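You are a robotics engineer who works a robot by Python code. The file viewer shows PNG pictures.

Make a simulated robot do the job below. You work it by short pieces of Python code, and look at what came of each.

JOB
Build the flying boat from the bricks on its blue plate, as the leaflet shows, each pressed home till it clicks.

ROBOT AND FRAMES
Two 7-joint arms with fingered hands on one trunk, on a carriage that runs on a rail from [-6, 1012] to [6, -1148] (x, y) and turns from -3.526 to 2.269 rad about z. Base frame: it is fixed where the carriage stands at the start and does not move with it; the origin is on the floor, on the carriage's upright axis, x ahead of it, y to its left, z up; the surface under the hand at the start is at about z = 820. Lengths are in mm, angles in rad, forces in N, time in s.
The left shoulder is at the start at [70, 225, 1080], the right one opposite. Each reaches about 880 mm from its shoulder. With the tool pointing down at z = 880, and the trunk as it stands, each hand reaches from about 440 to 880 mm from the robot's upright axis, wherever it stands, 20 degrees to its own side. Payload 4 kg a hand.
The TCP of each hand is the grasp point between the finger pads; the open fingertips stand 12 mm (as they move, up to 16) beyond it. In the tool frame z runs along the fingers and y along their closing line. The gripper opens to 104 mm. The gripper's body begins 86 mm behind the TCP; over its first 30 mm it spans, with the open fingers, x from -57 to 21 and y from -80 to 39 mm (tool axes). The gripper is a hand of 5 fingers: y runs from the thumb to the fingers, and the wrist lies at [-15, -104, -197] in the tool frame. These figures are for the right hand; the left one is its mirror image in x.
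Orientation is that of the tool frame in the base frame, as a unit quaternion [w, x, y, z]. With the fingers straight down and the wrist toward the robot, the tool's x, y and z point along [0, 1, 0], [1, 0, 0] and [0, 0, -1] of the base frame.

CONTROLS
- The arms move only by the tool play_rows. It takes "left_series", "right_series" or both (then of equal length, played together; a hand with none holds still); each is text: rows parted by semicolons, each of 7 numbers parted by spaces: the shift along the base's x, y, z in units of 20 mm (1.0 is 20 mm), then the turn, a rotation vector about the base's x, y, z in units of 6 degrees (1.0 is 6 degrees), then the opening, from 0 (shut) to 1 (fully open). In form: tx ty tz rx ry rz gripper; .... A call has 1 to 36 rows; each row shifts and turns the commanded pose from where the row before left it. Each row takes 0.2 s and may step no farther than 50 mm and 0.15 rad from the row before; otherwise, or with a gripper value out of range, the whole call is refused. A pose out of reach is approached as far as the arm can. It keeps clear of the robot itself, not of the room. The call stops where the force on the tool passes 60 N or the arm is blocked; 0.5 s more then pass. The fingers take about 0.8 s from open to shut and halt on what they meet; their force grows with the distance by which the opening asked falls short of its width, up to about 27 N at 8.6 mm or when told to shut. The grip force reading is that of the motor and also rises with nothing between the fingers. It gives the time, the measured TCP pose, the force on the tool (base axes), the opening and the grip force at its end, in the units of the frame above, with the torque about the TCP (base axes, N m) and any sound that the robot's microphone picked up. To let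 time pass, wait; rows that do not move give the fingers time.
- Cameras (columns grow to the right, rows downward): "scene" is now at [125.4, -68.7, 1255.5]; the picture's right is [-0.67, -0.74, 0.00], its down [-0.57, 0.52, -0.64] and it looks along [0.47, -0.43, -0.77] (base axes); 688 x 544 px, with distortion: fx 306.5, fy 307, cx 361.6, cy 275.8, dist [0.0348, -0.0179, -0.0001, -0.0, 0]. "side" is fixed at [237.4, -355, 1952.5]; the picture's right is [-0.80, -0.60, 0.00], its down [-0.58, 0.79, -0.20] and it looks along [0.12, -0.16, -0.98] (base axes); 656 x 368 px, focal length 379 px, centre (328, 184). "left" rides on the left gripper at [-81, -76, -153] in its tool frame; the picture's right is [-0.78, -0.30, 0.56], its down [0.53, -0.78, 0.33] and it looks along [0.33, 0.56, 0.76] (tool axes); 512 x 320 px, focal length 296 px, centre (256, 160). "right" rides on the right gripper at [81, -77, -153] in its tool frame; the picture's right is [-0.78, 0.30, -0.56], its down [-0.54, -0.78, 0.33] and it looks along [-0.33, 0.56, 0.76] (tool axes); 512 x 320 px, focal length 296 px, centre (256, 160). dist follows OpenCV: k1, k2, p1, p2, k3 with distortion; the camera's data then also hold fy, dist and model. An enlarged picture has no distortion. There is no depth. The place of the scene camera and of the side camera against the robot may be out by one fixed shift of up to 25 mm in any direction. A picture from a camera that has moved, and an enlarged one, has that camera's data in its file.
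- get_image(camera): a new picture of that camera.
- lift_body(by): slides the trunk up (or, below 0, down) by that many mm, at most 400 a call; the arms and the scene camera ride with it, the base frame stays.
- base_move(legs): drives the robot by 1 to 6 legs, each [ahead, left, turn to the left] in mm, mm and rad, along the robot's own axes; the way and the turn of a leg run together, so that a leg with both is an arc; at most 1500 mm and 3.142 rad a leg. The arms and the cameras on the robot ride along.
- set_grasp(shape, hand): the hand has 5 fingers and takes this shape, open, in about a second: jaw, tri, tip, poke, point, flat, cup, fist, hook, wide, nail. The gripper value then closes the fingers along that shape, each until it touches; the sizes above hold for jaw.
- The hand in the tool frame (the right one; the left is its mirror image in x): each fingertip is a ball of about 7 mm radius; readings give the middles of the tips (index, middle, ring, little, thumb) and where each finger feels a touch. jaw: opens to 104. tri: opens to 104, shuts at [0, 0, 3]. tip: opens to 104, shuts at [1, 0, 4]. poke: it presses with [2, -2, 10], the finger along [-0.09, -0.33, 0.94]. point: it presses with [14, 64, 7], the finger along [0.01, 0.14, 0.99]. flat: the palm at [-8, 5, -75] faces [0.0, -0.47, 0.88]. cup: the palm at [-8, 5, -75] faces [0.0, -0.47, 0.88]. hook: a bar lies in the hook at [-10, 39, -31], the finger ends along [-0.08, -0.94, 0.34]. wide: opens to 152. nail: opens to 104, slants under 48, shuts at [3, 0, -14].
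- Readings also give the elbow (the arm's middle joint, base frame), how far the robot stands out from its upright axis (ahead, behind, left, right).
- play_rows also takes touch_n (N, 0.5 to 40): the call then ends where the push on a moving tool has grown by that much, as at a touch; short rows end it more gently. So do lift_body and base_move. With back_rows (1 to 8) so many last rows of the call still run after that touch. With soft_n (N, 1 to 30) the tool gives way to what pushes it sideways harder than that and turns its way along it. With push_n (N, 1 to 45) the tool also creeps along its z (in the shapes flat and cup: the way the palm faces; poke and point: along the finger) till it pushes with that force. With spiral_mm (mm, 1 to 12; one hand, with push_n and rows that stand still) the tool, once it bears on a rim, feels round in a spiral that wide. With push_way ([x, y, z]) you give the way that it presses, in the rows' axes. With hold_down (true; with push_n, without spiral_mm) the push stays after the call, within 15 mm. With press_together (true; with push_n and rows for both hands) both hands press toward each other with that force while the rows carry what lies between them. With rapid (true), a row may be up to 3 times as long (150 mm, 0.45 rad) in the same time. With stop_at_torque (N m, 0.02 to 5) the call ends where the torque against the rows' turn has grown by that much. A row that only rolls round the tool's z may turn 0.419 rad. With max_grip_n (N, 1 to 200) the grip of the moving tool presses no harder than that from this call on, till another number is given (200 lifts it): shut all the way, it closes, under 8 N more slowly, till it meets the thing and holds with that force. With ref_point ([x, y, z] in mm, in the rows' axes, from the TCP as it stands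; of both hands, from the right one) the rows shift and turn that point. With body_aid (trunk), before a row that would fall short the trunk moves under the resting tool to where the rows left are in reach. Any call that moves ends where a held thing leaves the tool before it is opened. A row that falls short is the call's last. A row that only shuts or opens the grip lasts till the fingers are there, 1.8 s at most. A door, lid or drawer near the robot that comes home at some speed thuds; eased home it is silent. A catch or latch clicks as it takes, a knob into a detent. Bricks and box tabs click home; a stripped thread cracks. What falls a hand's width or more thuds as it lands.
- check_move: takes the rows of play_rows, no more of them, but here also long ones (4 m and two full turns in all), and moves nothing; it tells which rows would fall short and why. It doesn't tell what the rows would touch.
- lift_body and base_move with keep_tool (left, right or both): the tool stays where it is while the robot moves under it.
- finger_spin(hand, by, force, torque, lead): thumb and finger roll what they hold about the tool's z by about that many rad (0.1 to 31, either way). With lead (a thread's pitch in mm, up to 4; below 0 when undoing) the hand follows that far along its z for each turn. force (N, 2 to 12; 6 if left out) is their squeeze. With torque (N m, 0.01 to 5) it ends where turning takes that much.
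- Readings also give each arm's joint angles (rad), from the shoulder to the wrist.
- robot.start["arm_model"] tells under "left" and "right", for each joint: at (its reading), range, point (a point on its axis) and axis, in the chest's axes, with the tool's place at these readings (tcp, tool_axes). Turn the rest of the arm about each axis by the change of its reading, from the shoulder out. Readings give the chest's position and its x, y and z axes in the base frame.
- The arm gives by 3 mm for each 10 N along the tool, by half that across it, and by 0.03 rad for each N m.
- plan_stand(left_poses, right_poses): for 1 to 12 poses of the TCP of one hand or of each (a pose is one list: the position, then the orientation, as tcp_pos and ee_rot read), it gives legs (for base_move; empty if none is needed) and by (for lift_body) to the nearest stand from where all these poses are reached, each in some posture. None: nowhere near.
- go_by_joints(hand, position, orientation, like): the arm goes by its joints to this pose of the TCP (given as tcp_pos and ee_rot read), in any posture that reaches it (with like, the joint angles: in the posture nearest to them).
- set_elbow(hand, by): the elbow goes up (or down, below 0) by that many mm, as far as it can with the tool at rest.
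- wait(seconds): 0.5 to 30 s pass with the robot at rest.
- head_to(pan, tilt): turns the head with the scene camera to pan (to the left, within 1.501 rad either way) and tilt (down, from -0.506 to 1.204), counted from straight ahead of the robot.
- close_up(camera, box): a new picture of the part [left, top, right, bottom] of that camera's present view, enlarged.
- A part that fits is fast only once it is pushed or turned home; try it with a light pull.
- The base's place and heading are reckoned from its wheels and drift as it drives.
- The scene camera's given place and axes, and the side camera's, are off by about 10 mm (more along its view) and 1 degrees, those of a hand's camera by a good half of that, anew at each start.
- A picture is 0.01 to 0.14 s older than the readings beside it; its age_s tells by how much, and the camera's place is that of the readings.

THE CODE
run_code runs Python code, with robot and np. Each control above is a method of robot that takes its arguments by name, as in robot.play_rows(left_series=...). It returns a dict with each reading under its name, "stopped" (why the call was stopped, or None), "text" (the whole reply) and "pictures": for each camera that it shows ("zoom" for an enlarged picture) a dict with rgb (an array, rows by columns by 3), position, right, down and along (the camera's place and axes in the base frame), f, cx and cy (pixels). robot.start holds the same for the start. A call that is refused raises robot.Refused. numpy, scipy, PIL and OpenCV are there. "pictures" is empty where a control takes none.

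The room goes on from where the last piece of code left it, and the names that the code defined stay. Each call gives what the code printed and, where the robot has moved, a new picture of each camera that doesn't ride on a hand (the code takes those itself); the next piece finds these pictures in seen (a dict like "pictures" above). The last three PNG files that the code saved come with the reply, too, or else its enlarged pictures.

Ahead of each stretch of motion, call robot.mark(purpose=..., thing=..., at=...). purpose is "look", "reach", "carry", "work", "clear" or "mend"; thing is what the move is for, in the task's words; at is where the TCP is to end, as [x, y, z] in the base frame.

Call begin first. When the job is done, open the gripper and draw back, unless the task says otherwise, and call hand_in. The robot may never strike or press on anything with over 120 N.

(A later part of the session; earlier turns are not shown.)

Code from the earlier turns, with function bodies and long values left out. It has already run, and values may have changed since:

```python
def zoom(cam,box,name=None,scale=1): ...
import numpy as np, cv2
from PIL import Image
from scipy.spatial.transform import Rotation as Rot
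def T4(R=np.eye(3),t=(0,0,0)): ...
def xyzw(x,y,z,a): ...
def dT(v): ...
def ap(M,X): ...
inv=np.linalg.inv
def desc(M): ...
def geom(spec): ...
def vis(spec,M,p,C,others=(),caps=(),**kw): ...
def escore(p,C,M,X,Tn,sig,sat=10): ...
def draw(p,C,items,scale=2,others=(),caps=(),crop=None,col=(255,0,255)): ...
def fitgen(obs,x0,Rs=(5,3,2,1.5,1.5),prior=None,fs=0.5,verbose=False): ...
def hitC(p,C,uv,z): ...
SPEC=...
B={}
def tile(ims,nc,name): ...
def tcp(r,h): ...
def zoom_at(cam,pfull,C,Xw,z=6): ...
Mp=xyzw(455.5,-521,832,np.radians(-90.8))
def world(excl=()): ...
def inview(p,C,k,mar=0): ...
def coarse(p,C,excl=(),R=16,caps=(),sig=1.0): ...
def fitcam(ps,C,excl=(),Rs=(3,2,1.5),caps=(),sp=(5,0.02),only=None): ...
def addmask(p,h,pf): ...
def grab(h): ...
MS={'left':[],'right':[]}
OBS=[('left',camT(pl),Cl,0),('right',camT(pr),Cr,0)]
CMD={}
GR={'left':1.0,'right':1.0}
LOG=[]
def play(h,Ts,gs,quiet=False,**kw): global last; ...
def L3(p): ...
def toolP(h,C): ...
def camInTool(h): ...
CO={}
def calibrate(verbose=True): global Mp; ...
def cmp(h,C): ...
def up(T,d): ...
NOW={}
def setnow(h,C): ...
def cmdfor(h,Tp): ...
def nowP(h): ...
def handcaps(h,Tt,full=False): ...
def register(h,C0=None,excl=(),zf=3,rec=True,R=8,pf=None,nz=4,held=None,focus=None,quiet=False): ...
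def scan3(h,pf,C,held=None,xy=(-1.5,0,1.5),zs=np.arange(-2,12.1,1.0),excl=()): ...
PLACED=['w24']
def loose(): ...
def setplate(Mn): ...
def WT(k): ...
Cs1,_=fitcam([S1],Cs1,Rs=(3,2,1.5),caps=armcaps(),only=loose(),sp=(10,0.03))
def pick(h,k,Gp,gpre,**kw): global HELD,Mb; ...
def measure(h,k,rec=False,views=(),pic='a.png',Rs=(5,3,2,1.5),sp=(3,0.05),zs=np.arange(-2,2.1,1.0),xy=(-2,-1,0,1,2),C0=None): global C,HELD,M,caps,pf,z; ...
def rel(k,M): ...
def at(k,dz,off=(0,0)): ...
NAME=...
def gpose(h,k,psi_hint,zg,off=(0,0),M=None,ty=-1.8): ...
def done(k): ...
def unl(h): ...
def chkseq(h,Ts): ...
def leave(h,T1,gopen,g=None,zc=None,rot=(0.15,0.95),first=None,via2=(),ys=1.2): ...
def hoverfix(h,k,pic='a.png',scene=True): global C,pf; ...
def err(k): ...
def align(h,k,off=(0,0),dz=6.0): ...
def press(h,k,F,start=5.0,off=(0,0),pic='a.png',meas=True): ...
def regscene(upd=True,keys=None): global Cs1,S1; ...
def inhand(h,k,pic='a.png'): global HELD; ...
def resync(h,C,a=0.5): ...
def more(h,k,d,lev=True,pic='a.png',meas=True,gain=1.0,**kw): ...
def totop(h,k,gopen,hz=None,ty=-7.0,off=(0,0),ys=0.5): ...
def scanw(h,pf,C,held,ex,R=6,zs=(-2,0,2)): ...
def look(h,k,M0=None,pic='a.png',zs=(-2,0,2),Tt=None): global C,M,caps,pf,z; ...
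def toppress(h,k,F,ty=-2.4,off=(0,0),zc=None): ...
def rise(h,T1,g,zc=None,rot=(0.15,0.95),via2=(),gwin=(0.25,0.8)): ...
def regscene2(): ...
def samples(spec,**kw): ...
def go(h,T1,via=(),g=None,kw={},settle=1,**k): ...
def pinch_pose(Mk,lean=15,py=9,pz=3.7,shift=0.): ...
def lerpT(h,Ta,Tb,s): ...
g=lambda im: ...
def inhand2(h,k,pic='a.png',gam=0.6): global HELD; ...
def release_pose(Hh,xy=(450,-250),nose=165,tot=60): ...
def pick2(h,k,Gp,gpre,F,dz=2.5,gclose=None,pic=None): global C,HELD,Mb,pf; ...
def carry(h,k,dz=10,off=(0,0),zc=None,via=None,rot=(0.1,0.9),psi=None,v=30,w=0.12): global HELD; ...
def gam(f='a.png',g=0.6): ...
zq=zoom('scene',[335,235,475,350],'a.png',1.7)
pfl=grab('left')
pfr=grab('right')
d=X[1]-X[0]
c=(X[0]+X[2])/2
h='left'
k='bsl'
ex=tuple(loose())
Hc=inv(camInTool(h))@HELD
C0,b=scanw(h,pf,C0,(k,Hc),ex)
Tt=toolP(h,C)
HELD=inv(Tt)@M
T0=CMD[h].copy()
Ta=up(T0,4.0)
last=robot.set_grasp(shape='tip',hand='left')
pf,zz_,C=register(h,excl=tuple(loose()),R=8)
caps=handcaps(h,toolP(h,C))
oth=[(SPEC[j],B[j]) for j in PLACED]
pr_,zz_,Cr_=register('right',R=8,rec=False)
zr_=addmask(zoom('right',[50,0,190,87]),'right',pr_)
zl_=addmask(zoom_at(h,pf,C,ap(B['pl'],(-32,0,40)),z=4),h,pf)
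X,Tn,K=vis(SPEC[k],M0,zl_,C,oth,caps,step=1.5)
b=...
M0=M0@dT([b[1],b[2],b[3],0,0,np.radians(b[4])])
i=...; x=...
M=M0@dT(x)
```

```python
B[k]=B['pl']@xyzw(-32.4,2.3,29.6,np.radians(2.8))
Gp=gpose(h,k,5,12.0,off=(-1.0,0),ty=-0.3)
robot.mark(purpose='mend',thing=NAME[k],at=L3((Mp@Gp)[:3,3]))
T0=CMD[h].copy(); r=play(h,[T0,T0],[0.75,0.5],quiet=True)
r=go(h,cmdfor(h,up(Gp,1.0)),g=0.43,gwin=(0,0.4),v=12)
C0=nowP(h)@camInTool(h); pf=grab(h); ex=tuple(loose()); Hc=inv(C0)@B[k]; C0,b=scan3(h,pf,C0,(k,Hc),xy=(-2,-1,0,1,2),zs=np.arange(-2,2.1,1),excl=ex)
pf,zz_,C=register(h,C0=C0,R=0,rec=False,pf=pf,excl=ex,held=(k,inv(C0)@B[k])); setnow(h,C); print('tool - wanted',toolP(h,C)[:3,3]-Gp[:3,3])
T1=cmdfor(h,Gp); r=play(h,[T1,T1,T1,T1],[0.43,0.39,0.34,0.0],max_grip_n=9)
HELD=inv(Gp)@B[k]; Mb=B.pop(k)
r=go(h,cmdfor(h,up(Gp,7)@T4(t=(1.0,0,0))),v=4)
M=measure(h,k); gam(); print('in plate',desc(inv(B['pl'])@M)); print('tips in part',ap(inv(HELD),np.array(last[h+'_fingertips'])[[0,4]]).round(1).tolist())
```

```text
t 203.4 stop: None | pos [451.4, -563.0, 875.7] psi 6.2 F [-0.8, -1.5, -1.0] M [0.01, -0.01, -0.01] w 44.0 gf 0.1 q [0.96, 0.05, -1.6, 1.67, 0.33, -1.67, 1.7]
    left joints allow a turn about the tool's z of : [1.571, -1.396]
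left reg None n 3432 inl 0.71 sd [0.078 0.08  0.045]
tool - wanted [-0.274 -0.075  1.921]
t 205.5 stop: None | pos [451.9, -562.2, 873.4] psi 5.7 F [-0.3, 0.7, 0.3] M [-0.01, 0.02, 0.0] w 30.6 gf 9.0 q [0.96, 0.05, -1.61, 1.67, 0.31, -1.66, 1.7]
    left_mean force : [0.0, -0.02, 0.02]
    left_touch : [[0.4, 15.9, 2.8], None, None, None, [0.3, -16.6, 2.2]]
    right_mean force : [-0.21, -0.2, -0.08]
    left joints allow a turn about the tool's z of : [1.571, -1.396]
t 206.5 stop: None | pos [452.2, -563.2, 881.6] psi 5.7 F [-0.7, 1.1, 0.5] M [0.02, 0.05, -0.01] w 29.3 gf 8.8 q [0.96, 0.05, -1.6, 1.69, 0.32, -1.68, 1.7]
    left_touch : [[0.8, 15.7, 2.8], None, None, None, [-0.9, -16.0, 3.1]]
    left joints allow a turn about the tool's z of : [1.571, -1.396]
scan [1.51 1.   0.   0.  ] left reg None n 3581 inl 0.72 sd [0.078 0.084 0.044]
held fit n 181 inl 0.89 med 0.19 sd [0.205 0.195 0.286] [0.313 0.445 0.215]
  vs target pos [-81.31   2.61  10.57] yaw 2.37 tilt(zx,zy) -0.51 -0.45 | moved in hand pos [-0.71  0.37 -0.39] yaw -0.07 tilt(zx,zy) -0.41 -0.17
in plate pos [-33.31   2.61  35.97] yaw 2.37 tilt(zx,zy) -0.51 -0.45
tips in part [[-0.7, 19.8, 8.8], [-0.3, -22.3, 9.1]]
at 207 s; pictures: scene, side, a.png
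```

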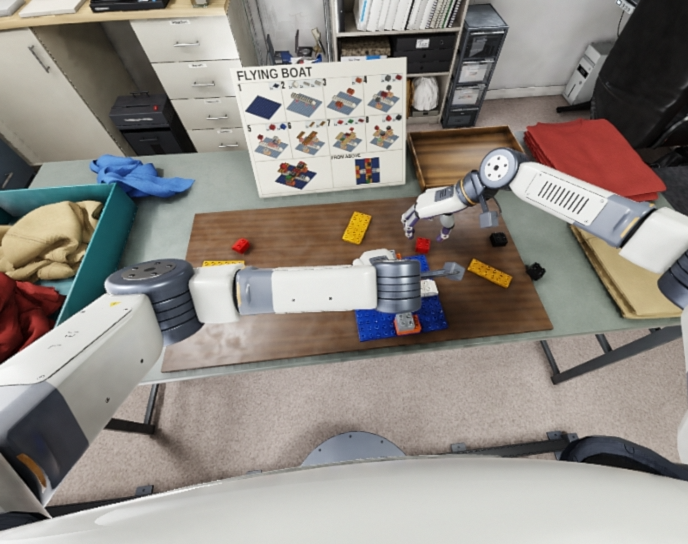

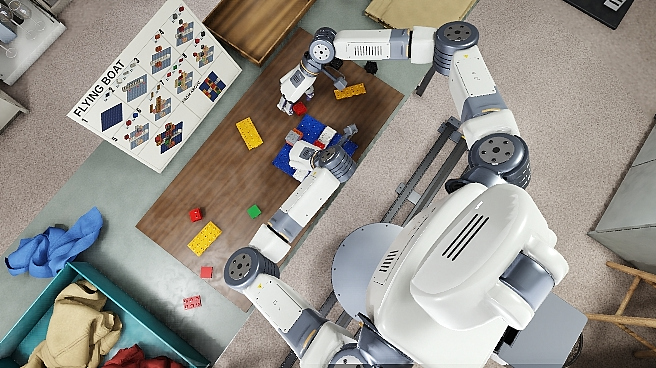

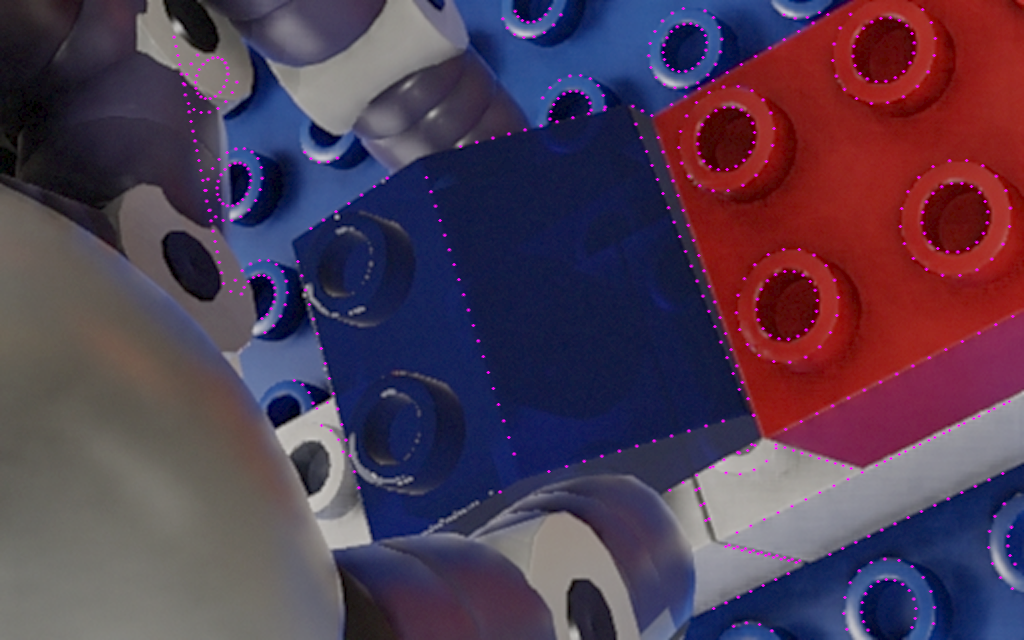

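```python
resync(h,C,0.0)
p0=CMD[h][:3,3].copy()
robot.mark(purpose='carry',thing=NAME[k],at=L3((Mp@at(k,0))[:3,3]))
T1=cmdfor(h,at(k,10,(5,0)))
r=go(h,T1,via=[p0+[0,2,36],T1[:3,3]+[0,0,37]],v=16,rad=14)
M=measure(h,k,xy=(-3,-2,-1,0,1,2,3)); gam(); print('tips in part',ap(inv(HELD),np.array(last[h+'_fingertips'])[[0,4]]).round(1).tolist())
```

```text
t 209.0 stop: None | pos [454.3, -650.2, 879.2] psi 3.7 F [0.5, 0.4, -0.2] M [-0.01, 0.03, -0.02] w 29.3 gf 8.6 q [0.97, -0.2, -1.6, 1.39, 0.34, -1.62, 1.65]
    left_touch : [[0.3, 15.4, 3.6], None, None, None, [0.0, -16.2, 2.9]]
    left joints allow a turn about the tool's z of : [2.618, -0.175]
scan [1.51 0.   0.   0.  ] left reg None n 2724 inl 0.75 sd [0.206 0.145 0.053]
held fit n 228 inl 0.88 med 0.27 sd [0.164 0.191 0.279] [0.323 0.408 0.19 ]
  vs target pos [4.3  0.45 9.03] yaw 0.56 tilt(zx,zy) 1.41 0.12 | moved in hand pos [-0.51  0.21 -0.37] yaw 0.07 tilt(zx,zy) 1.31 -0.11
tips in part [[-0.3, 19.6, 9.2], [-0.0, -22.5, 9.5]]
at 209 s; pictures: scene, side, a.png
```

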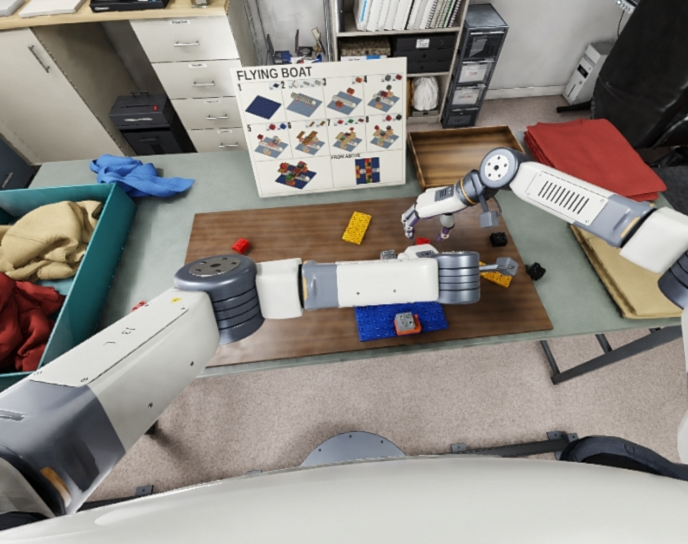

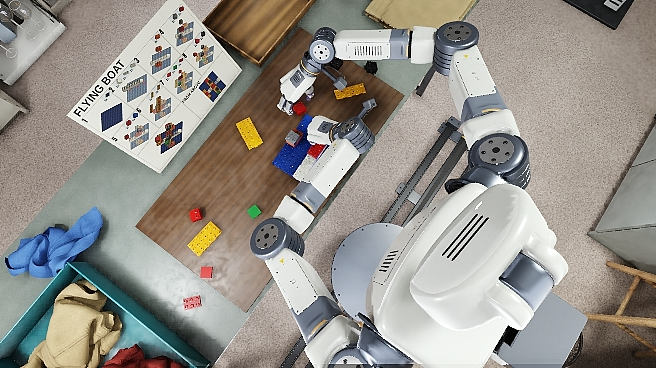

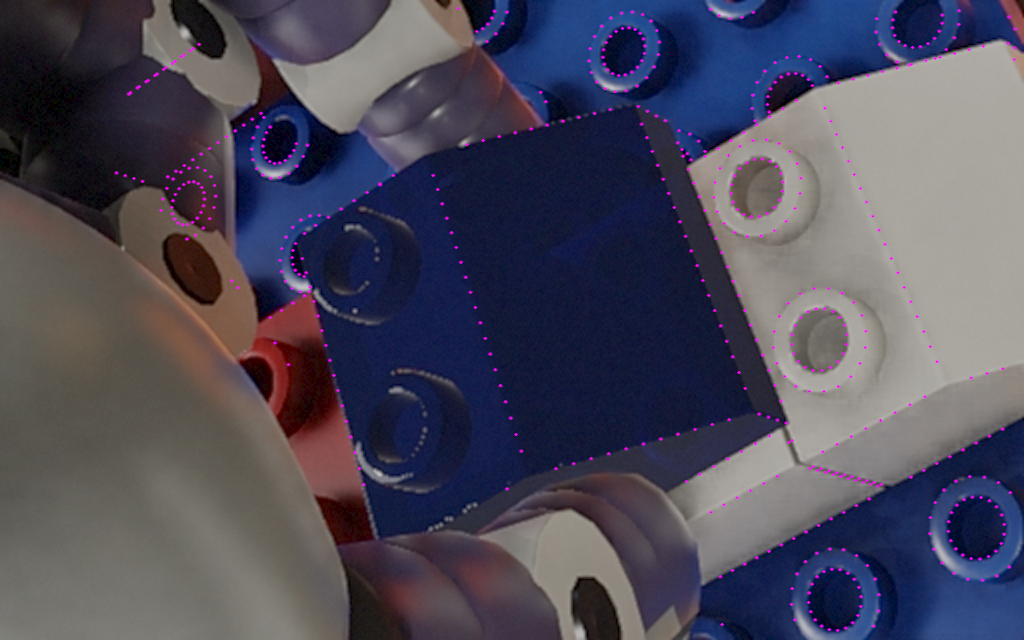

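```python
r=go(h,cmdfor(h,at(k,6.3,(0.7,0))),v=5)
def otherview(h,k,zf=4):
    o='left' if h=='right' else 'right'
    pf2=grab(o); C2=inv(Mp)@tcp(last,o)@camInTool(o); Tt=nowP(h); cp=handcaps(h,Tt,True)+handcaps(o,toolP(o,C2)); ex=tuple(loose())
    a,b,hh,_,_=geom(SPEC[k]); Mh=Tt@HELD; cp2=cp+[(ap(Mh,(x,y,z)),13.) for x in np.arange(-a+7.8,a,16) for y in np.arange(-b+7.8,b,16) for z in((7,17) if hh>10 else (5,))]
    C2,i0=coarse(pf2,C2,ex,R=8,caps=cp2); C2,i=fitcam([pf2],C2,ex,caps=cp2)
    z2=addmask(zoom_at(o,pf2,C2,Mh[:3,3],z=zf*0.6),o,pf2); C2,i=fitcam([z2],C2,ex,caps=cp2,sp=(1,0.003)); print('other view reg n',i['n'],'inl %.2f'%i['inl'])
    return (z2,C2,cp,[(SPEC[j],B[j]) for j in PLACED])
v2=otherview(h,k)
M=measure(h,k,views=[v2]); gam()
Image.fromarray(g(draw(v2[0],v2[1],[(SPEC[k],M)]+v2[3],caps=v2[2]))).save('b.png')
```

```text
t 209.8 stop: None | pos [453.4, -645.6, 876.7] psi 3.2 F [-0.5, -0.7, -0.2] M [-0.02, -0.04, 0.0] w 29.4 gf 8.7 q [0.96, -0.17, -1.6, 1.43, 0.32, -1.6, 1.66]
    left_touch : [[0.0, 15.9, 2.7], None, None, None, [0.0, -16.0, 2.6]]
    left joints allow a turn about the tool's z of : [2.618, -0.349]
other view reg n 481 inl 0.76
scan [ 1.62 -1.    0.   -1.  ] left reg None n 2297 inl 0.77 sd [0.162 0.124 0.057]
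held fit n 467 inl 0.72 med 0.26 sd [0.09  0.108 0.151] [0.277 0.31  0.146]
  vs target pos [ 0.25 -0.1   6.  ] yaw 1.15 tilt(zx,zy) -0.40 -0.14 | moved in hand pos [0.4  0.2  0.01] yaw 1.11 tilt(zx,zy) -0.17 0.08
at 210 s; pictures: scene, side, a.png, b.png
```

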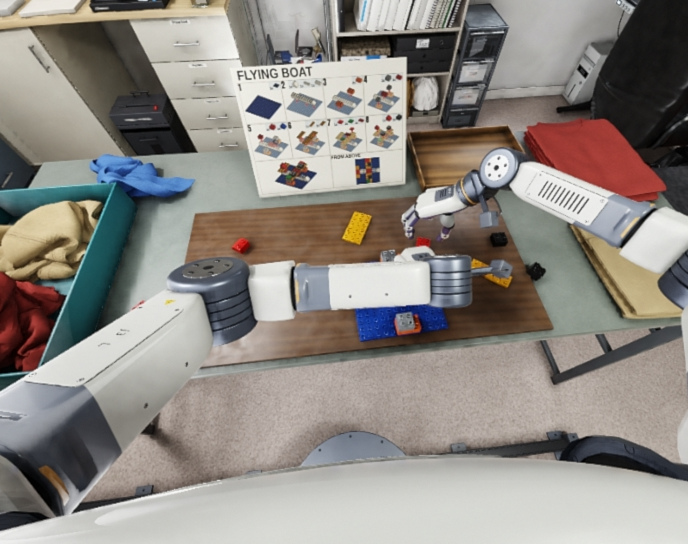

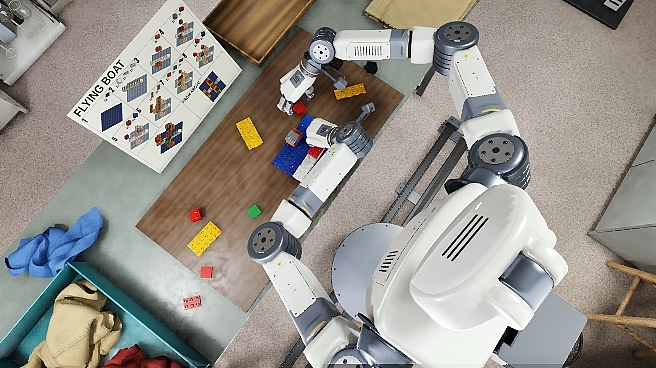

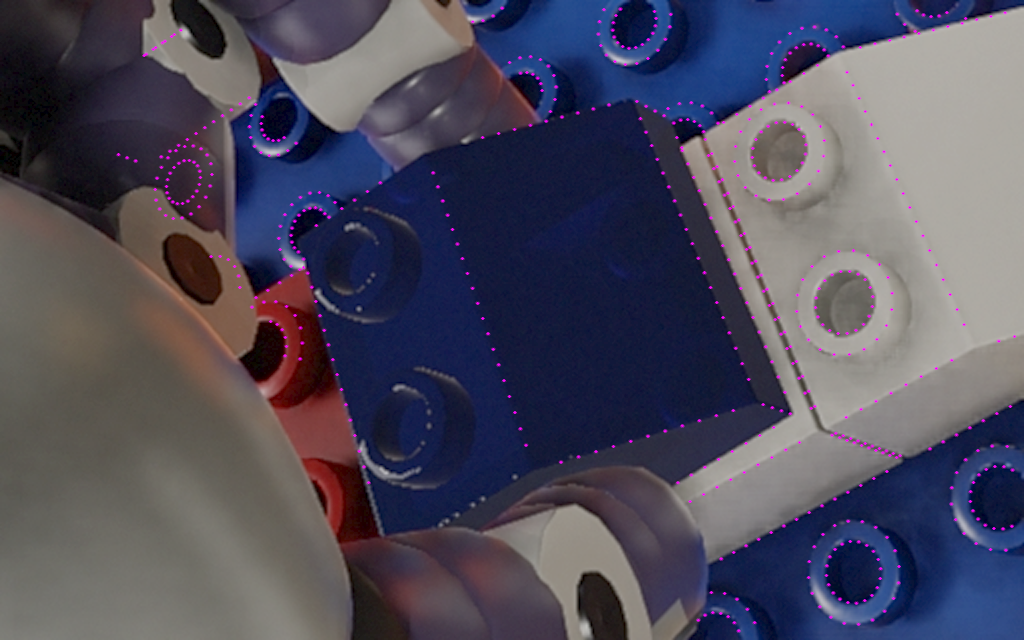

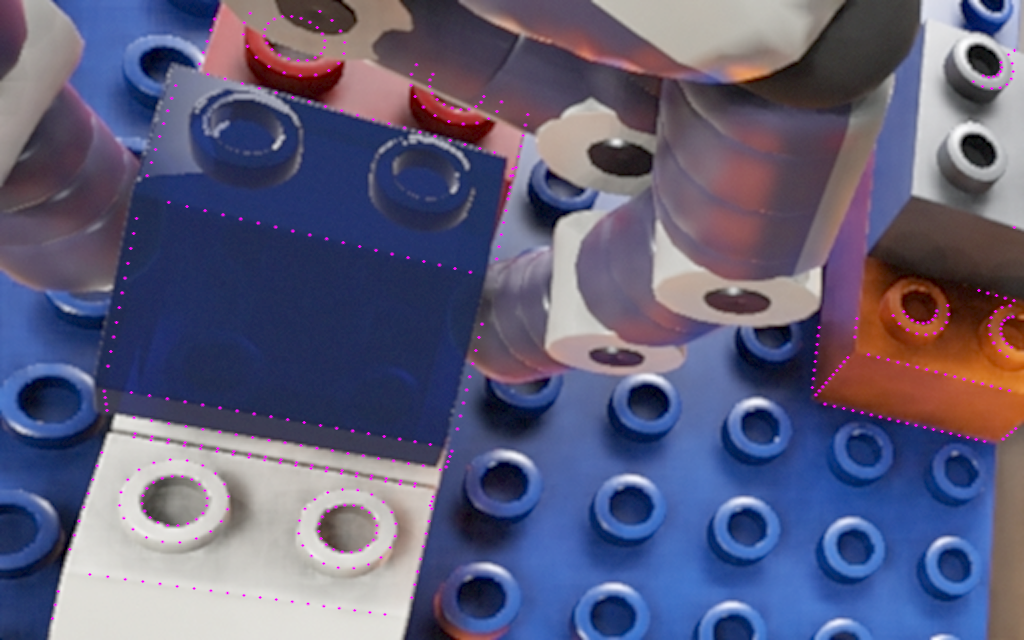

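```python
def engage(h,k,d=0.3,off=(0,0),meas=True,pic='a.png'):
    robot.mark(purpose='work',thing=NAME[k],at=L3((Mp@at(k,0))[:3,3]))
    zn=rel(k,M)[2,3]; ds=[min(zn,5.6),min(zn-0.3,4.8),3.6,2.2,(2.2+d)/2,d,d]
    r=play(h,[cmdfor(h,at(k,x,off)) for x in ds],[GR[h]]*len(ds))
    if meas: measure(h,k,C0=at(k,0)@camInTool(h),zs=np.arange(-1,6,1.),pic=pic)
    return r
r=engage(h,k,off=(0.15,0)); A=rel(k,M)
if np.linalg.norm(A[:2,3])<1.0 and A[2,3]<3.9:
    r=play(h,[CMD[h]]*2,[0,0],max_grip_n=20,quiet=True)
    r=more(h,k,9,gain=1)
gam()
```

```text
t 211.2 stop: None | pos [452.2, -646.2, 872.6] psi 1.8 F [0.4, -0.3, 2.5] M [0.01, -0.08, 0.0] w 29.5 gf 8.5 q [0.96, -0.17, -1.61, 1.42, 0.33, -1.58, 1.64]
    left_touch : [[-0.4, 16.5, 2.8], None, None, None, [0.5, -16.1, 2.3]]
    left joints allow a turn about the tool's z of : [2.618, -0.349]
scan [1.53 0.   0.   1.  ] left reg None n 2175 inl 0.76 sd [0.164 0.126 0.06 ]
held fit n 224 inl 0.86 med 0.26 sd [0.153 0.184 0.271] [0.335 0.418 0.201]
  vs target pos [ 0.36 -0.26  2.82] yaw -1.05 tilt(zx,zy) 0.50 -0.78 | moved in hand pos [-0.35  0.06  0.51] yaw -0.71 tilt(zx,zy) 0.34 -1.00
t 213.8 stop: None | pos [453.2, -645.6, 870.6] psi 1.8 F [-2.5, 2.0, 17.0] M [0.03, 0.0, 0.02] w 27.1 gf 19.9 q [0.96, -0.17, -1.61, 1.42, 0.32, -1.57, 1.64]
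    left_mean force : [-2.32, 1.45, 16.67]
    left_touch : [[-0.3, 14.8, 3.0], None, None, None, [1.2, -15.8, 2.0]]
    right_mean force : [0.06, 0.13, 0.51]
    left joints allow a turn about the tool's z of : [1.396, -0.349]
[[-0.1, 18.5, 3.0], [7.7, -2.7, -59.8], [1.4, -21.0, 3.7]]
scan [1.37 1.   0.   1.  ] left reg None n 1681 inl 0.74 sd [0.186 0.157 0.078]
held fit n 211 inl 0.91 med 0.25 sd [0.154 0.191 0.291] [0.325 0.402 0.202]
  vs target pos [ 0.25 -0.31  2.78] yaw -2.22 tilt(zx,zy) 0.84 -1.12 | moved in hand pos [-0.86 -0.35  1.29] yaw -1.11 tilt(zx,zy) 1.19 -0.26
at 214 s; pictures: scene, side, a.png
```

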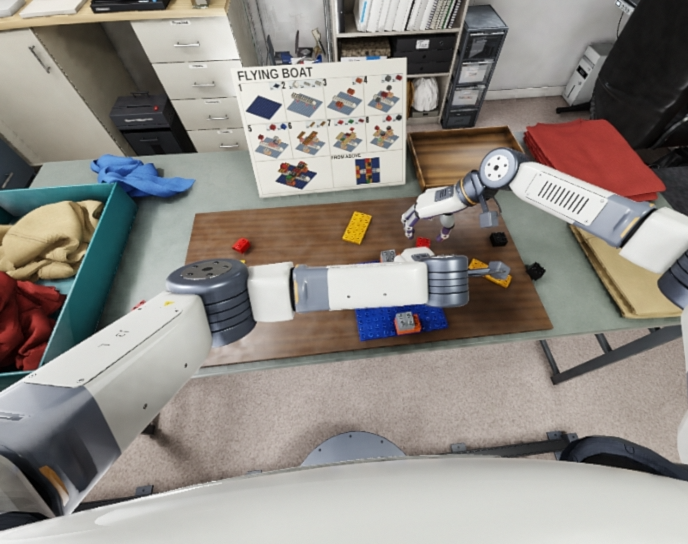

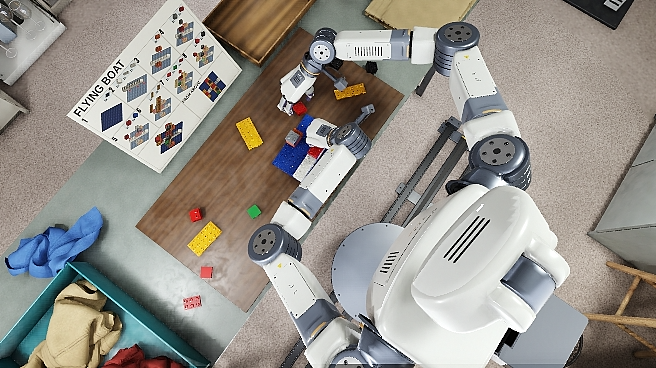

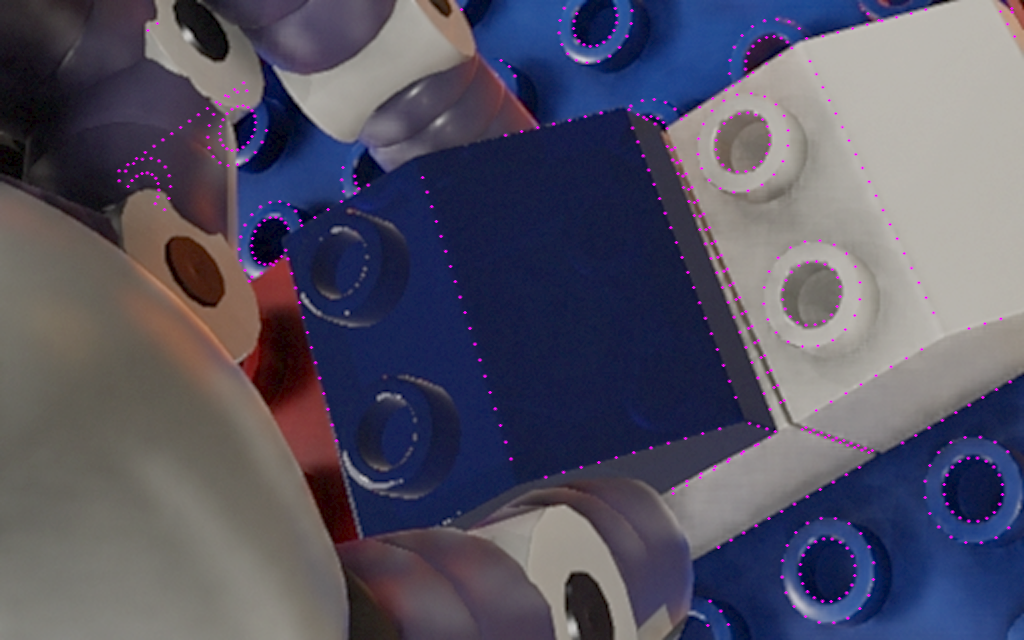

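```python
import inspect
print({a:last[a] for a in last if 'force' in a or 'torque' in a or 'opening' in a or 'touch' in a})
print(last['text'][:1500])
M=measure(h,k,C0=at(k,0)@camInTool(h),zs=np.arange(-4,5,1.))
zp=robot.close_up(camera='left',box=[120,60,400,235])['pictures']['zoom']; Image.fromarray(zp['rgb']).save('b.png')
```

```text
{'left_force': [-2.5, 2.0, 17.0], 'left_mean force': [-2.32, 1.45, 16.67], 'left_torque': [0.03, 0.0, 0.02], 'left_finger_force': 19.9, 'left_touch': [[-0.3, 14.8, 3.0], None, None, None, [1.2, -15.8, 2.0]], 'right_force': [0.4, -0.6, -0.3], 'right_mean force': [0.06, 0.13, 0.51], 'right_torque': [0.02, 0.01, -0.01], 'right_finger_force': 0.0}
time: 213.8
left_tcp_pos: [453.2, -645.6, 870.6]
left_ee_rot: [0.006, 0.696, 0.718, -0.01]
left_force: [-2.5, 2.0, 17.0]
left_mean force: [-2.32, 1.45, 16.67]
left_torque: [0.03, 0.0, 0.02]
left_width: 27.1
left_finger_force: 19.9
left_shape: tip
left_fingertips: [[-0.1, 18.5, 3.0], [7.7, -2.7, -59.8], [25.4, -3.5, -65.2], [37.3, -5.6, -69.8], [1.4, -21.0, 3.7]]
left_touch: [[-0.3, 14.8, 3.0], -, -, -, [1.2, -15.8, 2.0]]
left_joint angles: [0.955, -0.166, -1.606, 1.415, 0.323, -1.566, 1.637]
left_elbow: [342.8, -308.2, 1088.2]
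right_tcp_pos: [574.0, -685.7, 886.4]
right_ee_rot: [0.001, 0.163, 0.987, 0.002]
right_force: [0.4, -0.6, -0.3]
right_mean force: [0.06, 0.13, 0.51]
right_torque: [0.02, 0.01, -0.01]
right_width: 51.8
right_finger_force: 0.0
right_shape: tri
right_fingertips: [[9.2, 32.8, 4.0], [-9.2, 32.6, 4.6], [-25.0, -7.1, -55.2], [-35.7, -8.3, -62.5], [0.1, -34.0, 3.0]]
right_joint angles: [0.981, 0.859, -1.253, 1.395, 1.754, -0.923, -0.956]
right_elbow: [276.4, -928.8, 1154.5]
left joints allow a turn about the tool's z of: [1.396, -0.349]
trunk travel left (down, up): [-775.0, 165.0]
robot x, y, heading: [2.5, -455.5, 0.007]
stands out: [636.0, 228.0, 1693.0, 907.0]
chest position: [-0.6, -460.5, 1279.6]
chest axes: [[1.0, 0.0064, 0.0019], [-0.0064, 1.0, -0.0009], [-0.0019, 0.0008, 1.0]]
head pan, tilt: [-0.122, 1.019]
scan [ 1.14  0.   -1.    3.  ] left reg None n 2171 inl 0.36 sd [0.272 0.216 0.097]
held fit n 211 inl 0.91 med 0.25 sd [0.152 0.196 0.306] [0.333 0.397 0.204]
  vs target pos [-0.49 -0.87  2.51] yaw -1.03 tilt(zx,zy) 0.45 -0.99 | moved in hand pos [ 0.01 -0.06  0.11] yaw 0.12 tilt(zx,zy) 0.18 -0.01
at 214 s; pictures: a.png, b.png
```

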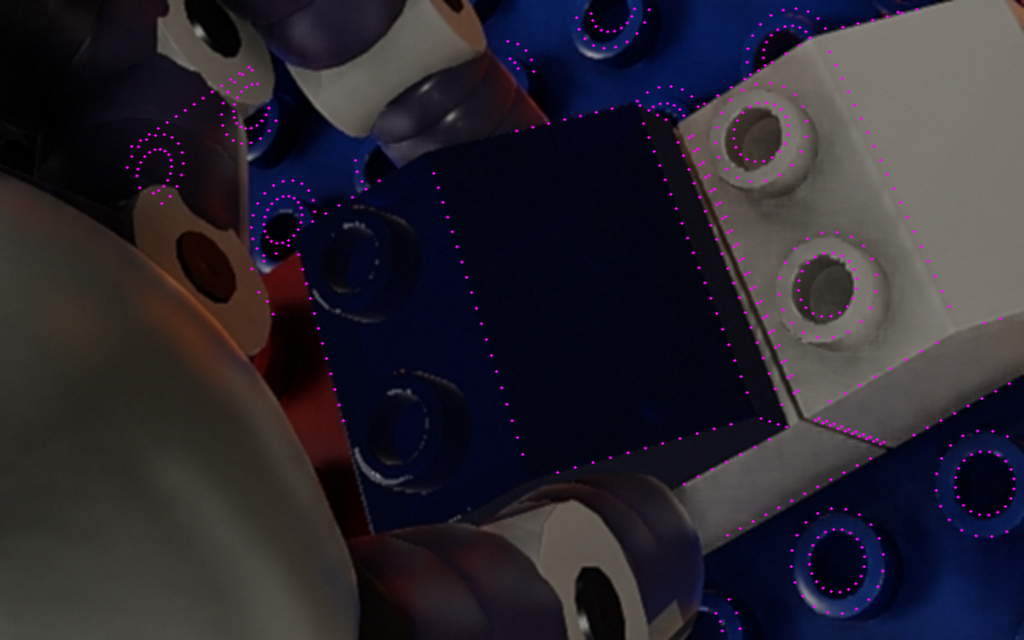

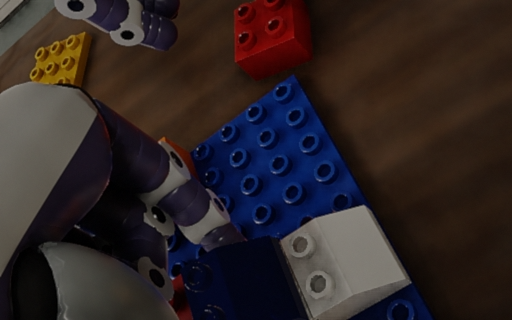

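```python
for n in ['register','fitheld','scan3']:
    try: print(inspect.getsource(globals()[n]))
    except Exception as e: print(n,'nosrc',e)
pr=grab('right'); 
g_=lambda a,g=0.6:(255*(a/255.)**g).astype(np.uint8)
Image.fromarray(g_(robot.get_image(camera='right')['pictures']['right']['rgb'])).resize((1024,640)).save('b.png')
M=measure(h,k,C0=C,zs=np.arange(-1,1.1,.5),xy=(-1,-.5,0,.5,1))
```

```text
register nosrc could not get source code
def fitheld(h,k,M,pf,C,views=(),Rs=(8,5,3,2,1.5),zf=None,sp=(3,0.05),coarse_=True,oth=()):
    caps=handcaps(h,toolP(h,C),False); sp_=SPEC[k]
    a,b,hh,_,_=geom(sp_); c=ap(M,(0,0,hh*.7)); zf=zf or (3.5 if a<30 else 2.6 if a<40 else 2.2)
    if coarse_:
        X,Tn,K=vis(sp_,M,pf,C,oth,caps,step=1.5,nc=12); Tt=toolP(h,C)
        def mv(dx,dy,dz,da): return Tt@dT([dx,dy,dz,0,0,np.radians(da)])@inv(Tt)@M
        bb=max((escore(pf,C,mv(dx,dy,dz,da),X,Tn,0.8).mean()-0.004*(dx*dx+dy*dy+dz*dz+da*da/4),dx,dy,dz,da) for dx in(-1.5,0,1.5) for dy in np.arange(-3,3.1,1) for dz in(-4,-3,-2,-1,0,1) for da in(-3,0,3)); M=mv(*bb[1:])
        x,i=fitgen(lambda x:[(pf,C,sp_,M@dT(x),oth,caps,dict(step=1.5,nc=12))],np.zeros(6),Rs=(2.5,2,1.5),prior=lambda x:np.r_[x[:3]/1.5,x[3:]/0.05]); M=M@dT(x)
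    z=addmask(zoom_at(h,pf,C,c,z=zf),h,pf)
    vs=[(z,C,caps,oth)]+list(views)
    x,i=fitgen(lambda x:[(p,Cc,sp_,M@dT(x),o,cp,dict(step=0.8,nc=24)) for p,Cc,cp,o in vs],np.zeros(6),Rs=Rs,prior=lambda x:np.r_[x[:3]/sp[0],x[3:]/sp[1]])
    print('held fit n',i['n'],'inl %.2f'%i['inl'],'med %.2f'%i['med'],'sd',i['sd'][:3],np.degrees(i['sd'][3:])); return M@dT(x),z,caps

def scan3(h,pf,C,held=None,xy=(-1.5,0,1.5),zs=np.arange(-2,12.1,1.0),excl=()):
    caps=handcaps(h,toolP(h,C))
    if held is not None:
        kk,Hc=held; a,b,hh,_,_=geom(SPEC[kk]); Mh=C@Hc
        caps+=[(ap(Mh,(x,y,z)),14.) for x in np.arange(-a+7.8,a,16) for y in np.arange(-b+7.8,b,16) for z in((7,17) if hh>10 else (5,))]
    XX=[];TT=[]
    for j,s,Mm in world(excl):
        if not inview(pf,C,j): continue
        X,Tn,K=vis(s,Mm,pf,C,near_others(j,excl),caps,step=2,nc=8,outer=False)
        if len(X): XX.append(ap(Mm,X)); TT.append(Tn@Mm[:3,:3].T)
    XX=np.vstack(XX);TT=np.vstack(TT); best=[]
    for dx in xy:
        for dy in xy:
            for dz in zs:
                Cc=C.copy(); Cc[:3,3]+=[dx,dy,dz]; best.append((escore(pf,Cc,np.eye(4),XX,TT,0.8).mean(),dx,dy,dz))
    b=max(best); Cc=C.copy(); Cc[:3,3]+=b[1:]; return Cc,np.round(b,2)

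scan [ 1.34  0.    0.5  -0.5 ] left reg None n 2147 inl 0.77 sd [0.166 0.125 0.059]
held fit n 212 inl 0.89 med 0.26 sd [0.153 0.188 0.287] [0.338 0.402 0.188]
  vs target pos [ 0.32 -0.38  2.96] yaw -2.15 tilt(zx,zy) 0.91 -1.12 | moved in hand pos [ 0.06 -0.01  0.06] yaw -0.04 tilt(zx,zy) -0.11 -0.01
at 214 s; pictures: b.png, a.png
```

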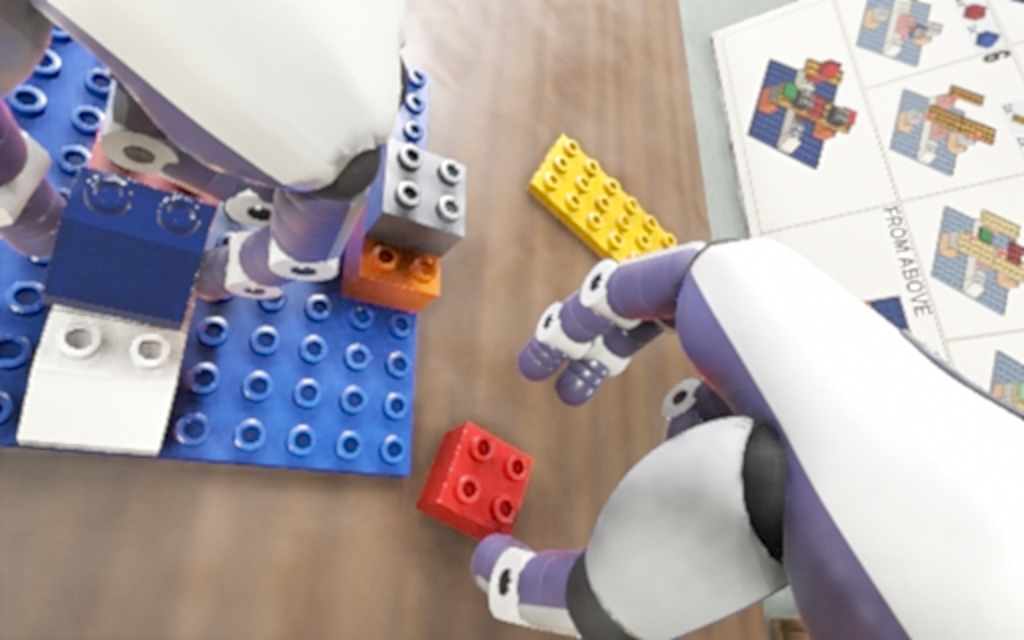

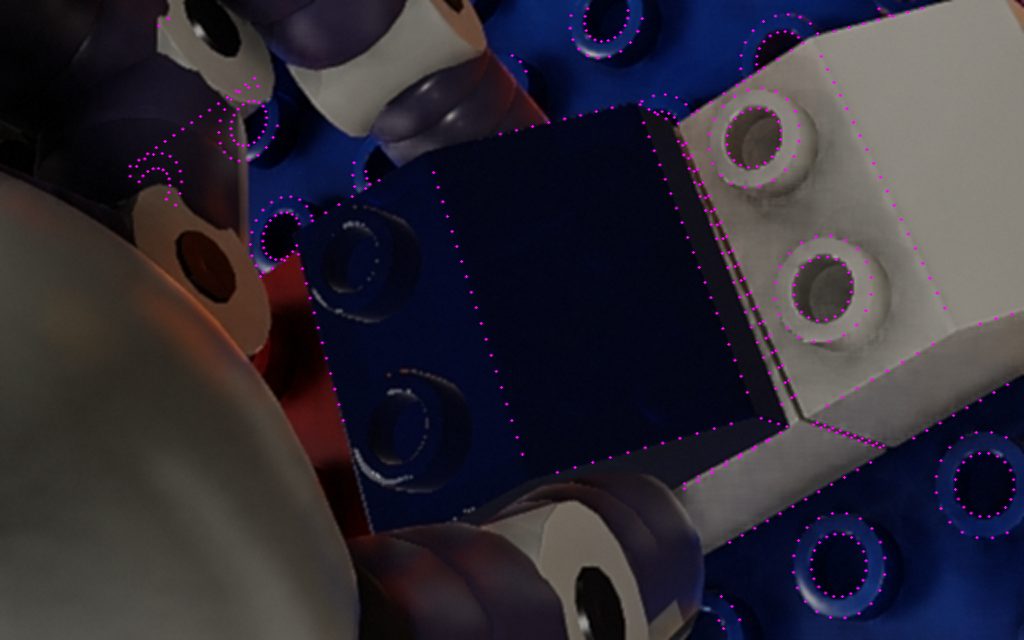

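```python
v2=otherview(h,k)
M=measure(h,k,C0=C,zs=np.arange(-.5,.6,.5),xy=(-.5,0,.5),views=[v2],pic=None)
Image.fromarray(g_(draw(v2[0],v2[1],[(SPEC[k],M)]+[(s,Mm) for j,s,Mm in world() if inview(v2[0],v2[1],j)],caps=v2[2]))).save('a.png')
z5=zoom_at('right',grab('right'),v2[1],M[:3,3],z=4); Image.fromarray(g_(z5['rgb'])).save('b.png')
```

```text
other view reg n 465 inl 0.75
scan [1.66 0.   0.   0.  ] left reg None n 2126 inl 0.77 sd [0.168 0.122 0.058]
held fit n 468 inl 0.74 med 0.27 sd [0.061 0.066 0.091] [0.245 0.292 0.149]
  vs target pos [ 0.58 -0.86  3.66] yaw -2.11 tilt(zx,zy) 1.18 -0.52 | moved in hand pos [ 0.25 -0.46  0.71] yaw 0.03 tilt(zx,zy) 0.23 0.60
at 214 s; pictures: a.png, b.png
```

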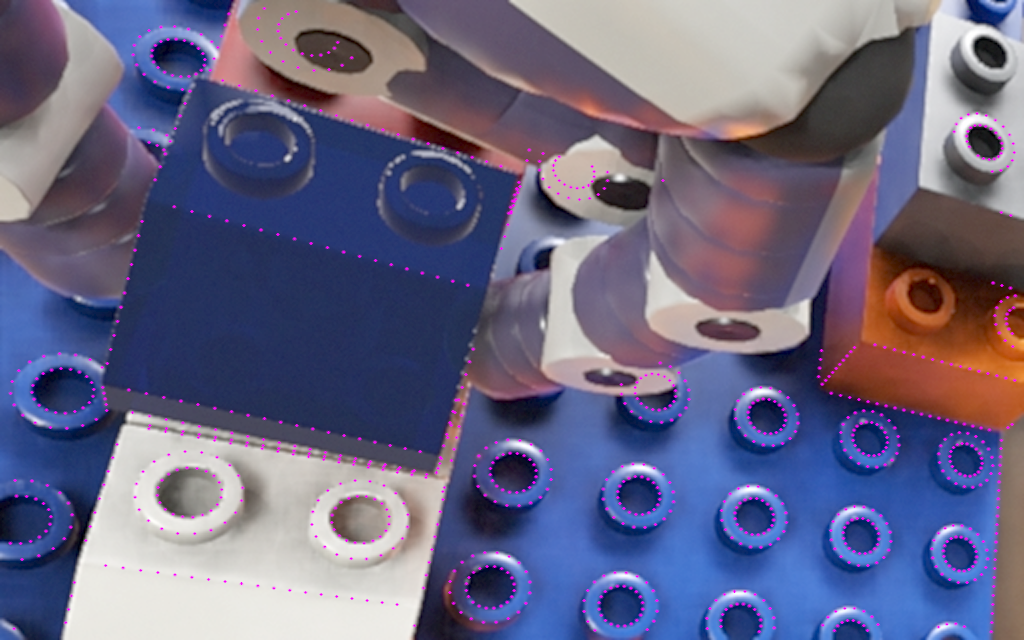

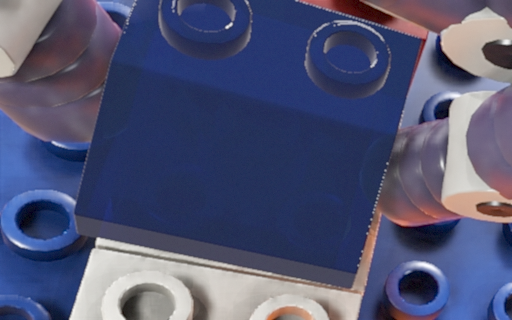

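```python
robot.mark(purpose='mend',thing=NAME[k],at=L3((Mp@at(k,0))[:3,3]))
T0=CMD[h].copy(); F=np.array(last[h+'_mean force']); dl=F[2]*0.5
T1=up(cmdfor(h,at(k,5.6)),dl); T1[:2,3]+=F[:2]*0.2
Ta=up(T0,dl*0.5); Tb=up(T0,dl+0.8); Tb[:2,3]+=F[:2]*0.2
print(T1[:3,3]-T0[:3,3], np.degrees(Rot.from_matrix(T1[:3,:3]@T0[:3,:3].T).as_rotvec()))
r=play(h,[Ta,Tb,T4(Rot.from_rotvec(0.5*Rot.from_matrix(T1[:3,:3]@T0[:3,:3].T).as_rotvec()).as_matrix()@T0[:3,:3],(Tb[:3,3]+T1[:3,3])/2),T1,T1],[0]*5)
M=measure(h,k,C0=at(k,5.6)@camInTool(h),zs=np.arange(-3,3.1,1),pic=None)
v2=otherview(h,k); M=measure(h,k,C0=C,zs=np.arange(-.5,.6,.5),xy=(-1,-.5,0,.5,1),views=[v2],pic=None)
Image.fromarray(g_(draw(v2[0],v2[1],[(SPEC[k],M)]+[(s,Mm) for j,s,Mm in world() if inview(v2[0],v2[1],j)],caps=v2[2]))).save('a.png')
```

```text
[ 0.454  1.123 10.282] [-1.217  0.43   2.115]
t 215.2 stop: None | pos [454.5, -642.8, 872.7] psi 3.8 F [-0.2, 0.5, -0.9] M [0.01, 0.01, -0.04] w 25.8 gf 20.2 q [0.95, -0.16, -1.59, 1.42, 0.34, -1.57, 1.67]
    left_touch : [[0.1, 15.9, 2.7], None, None, None, [0.6, -16.3, 2.2]]
    left joints allow a turn about the tool's z of : [1.396, -0.349]
scan [ 1.57 -1.    0.   -2.  ] left reg None n 2218 inl 0.75 sd [0.165 0.13  0.057]
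held fit n 221 inl 0.87 med 0.24 sd [0.147 0.202 0.298] [0.325 0.363 0.191]
  vs target pos [-0.72  0.77  2.74] yaw 0.41 tilt(zx,zy) -0.71 1.57 | moved in hand pos [ 0.21  0.83 -2.03] yaw 0.46 tilt(zx,zy) -0.75 0.75
other view reg n 504 inl 0.72
scan [1.65 0.   0.   0.  ] left reg None n 2206 inl 0.76 sd [0.165 0.132 0.057]
held fit n 459 inl 0.75 med 0.26 sd [0.068 0.082 0.096] [0.279 0.282 0.148]
  vs target pos [-0.48  0.24  3.58] yaw 0.71 tilt(zx,zy) -0.34 2.17 | moved in hand pos [ 0.25 -0.55  0.82] yaw 0.30 tilt(zx,zy) 0.37 0.59
at 215 s; pictures: scene, side, a.png
```

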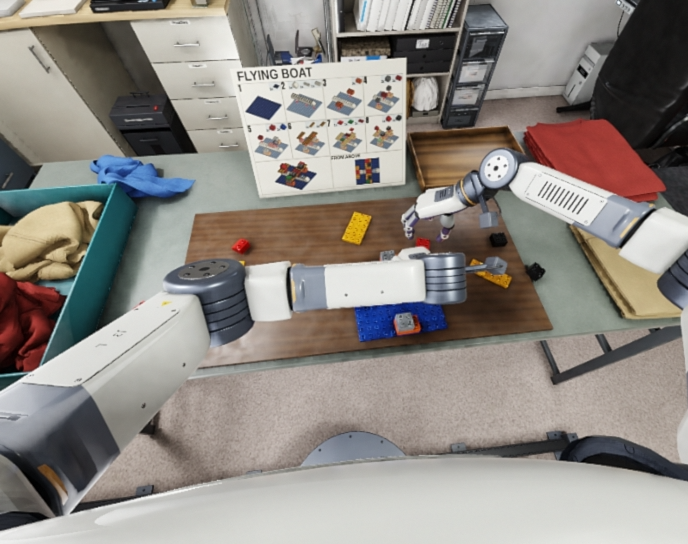

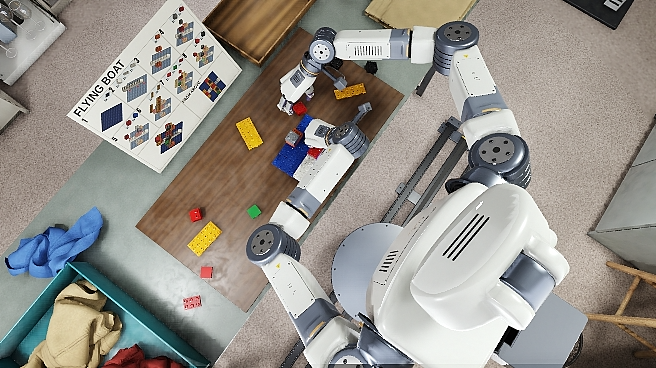

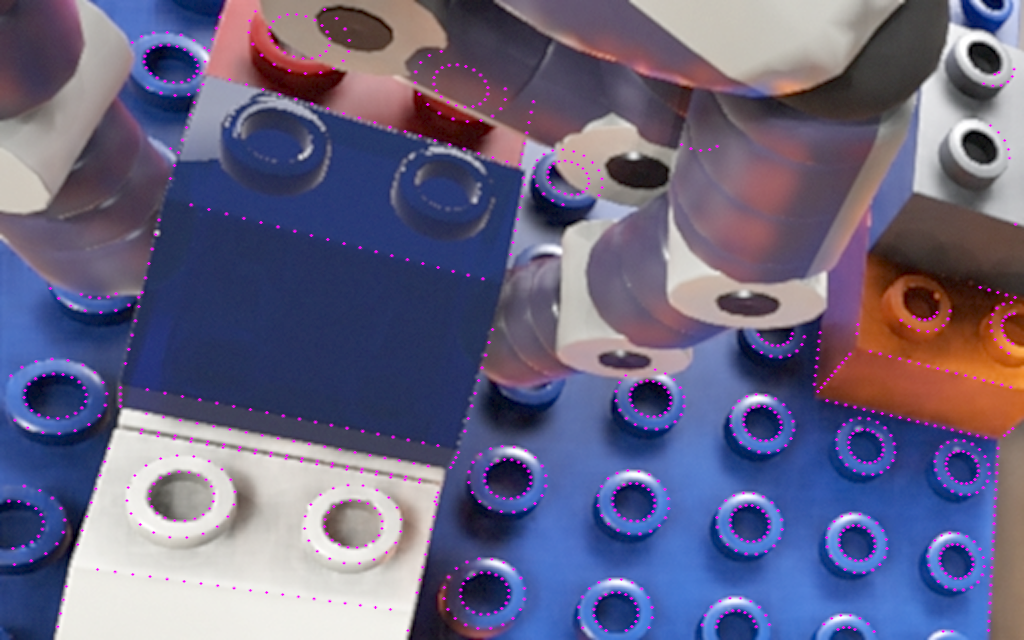

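```python
def shrink(h,k,a=0.7):
    global M
    Mt=WT(k).copy(); Mt[2,3]=M[2,3]
    R=Rot.from_rotvec(a*Rot.from_matrix(M[:3,:3]@Mt[:3,:3].T).as_rotvec()).as_matrix()@Mt[:3,:3]
    M=T4(R,Mt[:3,3]+a*(M[:3,3]-Mt[:3,3])); NOW[h]=(M@inv(HELD),CMD[h].copy())
def measure2(h,k,dz,pic='a.png',zs=np.arange(-3,3.1,1),first=True):
    global v2,M
    if first: measure(h,k,C0=at(k,dz)@camInTool(h),zs=zs,pic=None)
    v2=otherview(h,k); M=measure(h,k,C0=C,zs=np.arange(-.5,.6,.5),xy=(-1,-.5,0,.5,1),views=[v2],pic=None)
    if pic: Image.fromarray(g_(draw(v2[0],v2[1],[(SPEC[k],M)]+[(s,Mm) for j,s,Mm in world() if inview(v2[0],v2[1],j)],caps=v2[2]))).save(pic)
shrink(h,k,0.7)
robot.mark(purpose='work',thing=NAME[k],at=L3((Mp@at(k,0))[:3,3]))
ds=[3.3,2.4,1.2,-0.3,-2,-3.8,-5.6,-7.4,-9,-9,-9]
r=play(h,[cmdfor(h,at(k,d)) for d in ds],[0]*len(ds))
measure2(h,k,0,zs=np.arange(-4,5,1.))
```

```text
t 217.6 stop: None | pos [453.5, -645.1, 866.7] psi 3.2 F [-0.6, 2.1, 13.7] M [0.03, 0.02, 0.01] w 26.4 gf 20.0 q [0.94, -0.16, -1.61, 1.42, 0.3, -1.56, 1.68]
    left_mean force : [0.05, 1.0, 13.81]
    left_touch : [[0.9, 15.4, 3.4], None, None, None, [1.4, -15.1, 2.5]]
    right_mean force : [0.06, -0.16, -0.17]
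    left joints allow a turn about the tool's z of : [1.396, -0.349]
    heard : click
scan [ 1.61  0.    0.   -2.  ] left reg None n 1648 inl 0.72 sd [0.186 0.151 0.08 ]
held fit n 167 inl 0.91 med 0.19 sd [0.189 0.27  0.363] [0.394 0.417 0.191]
  vs target pos [-0.31  0.18 -0.36] yaw -0.11 tilt(zx,zy) 0.13 0.13 | moved in hand pos [-0.2   0.26  1.22] yaw -0.28 tilt(zx,zy) 0.49 -0.16
other view reg n 513 inl 0.77
scan [1.66 0.   0.   0.  ] left reg None n 1641 inl 0.72 sd [0.185 0.155 0.079]
held fit n 379 inl 0.76 med 0.28 sd [0.084 0.073 0.098] [0.238 0.336 0.133]
  vs target pos [-0.33  0.03 -0.07] yaw 0.10 tilt(zx,zy) 0.65 0.17 | moved in hand pos [-0.02 -0.15  0.28] yaw 0.21 tilt(zx,zy) 0.54 0.04
at 218 s; pictures: scene, side, a.png
```

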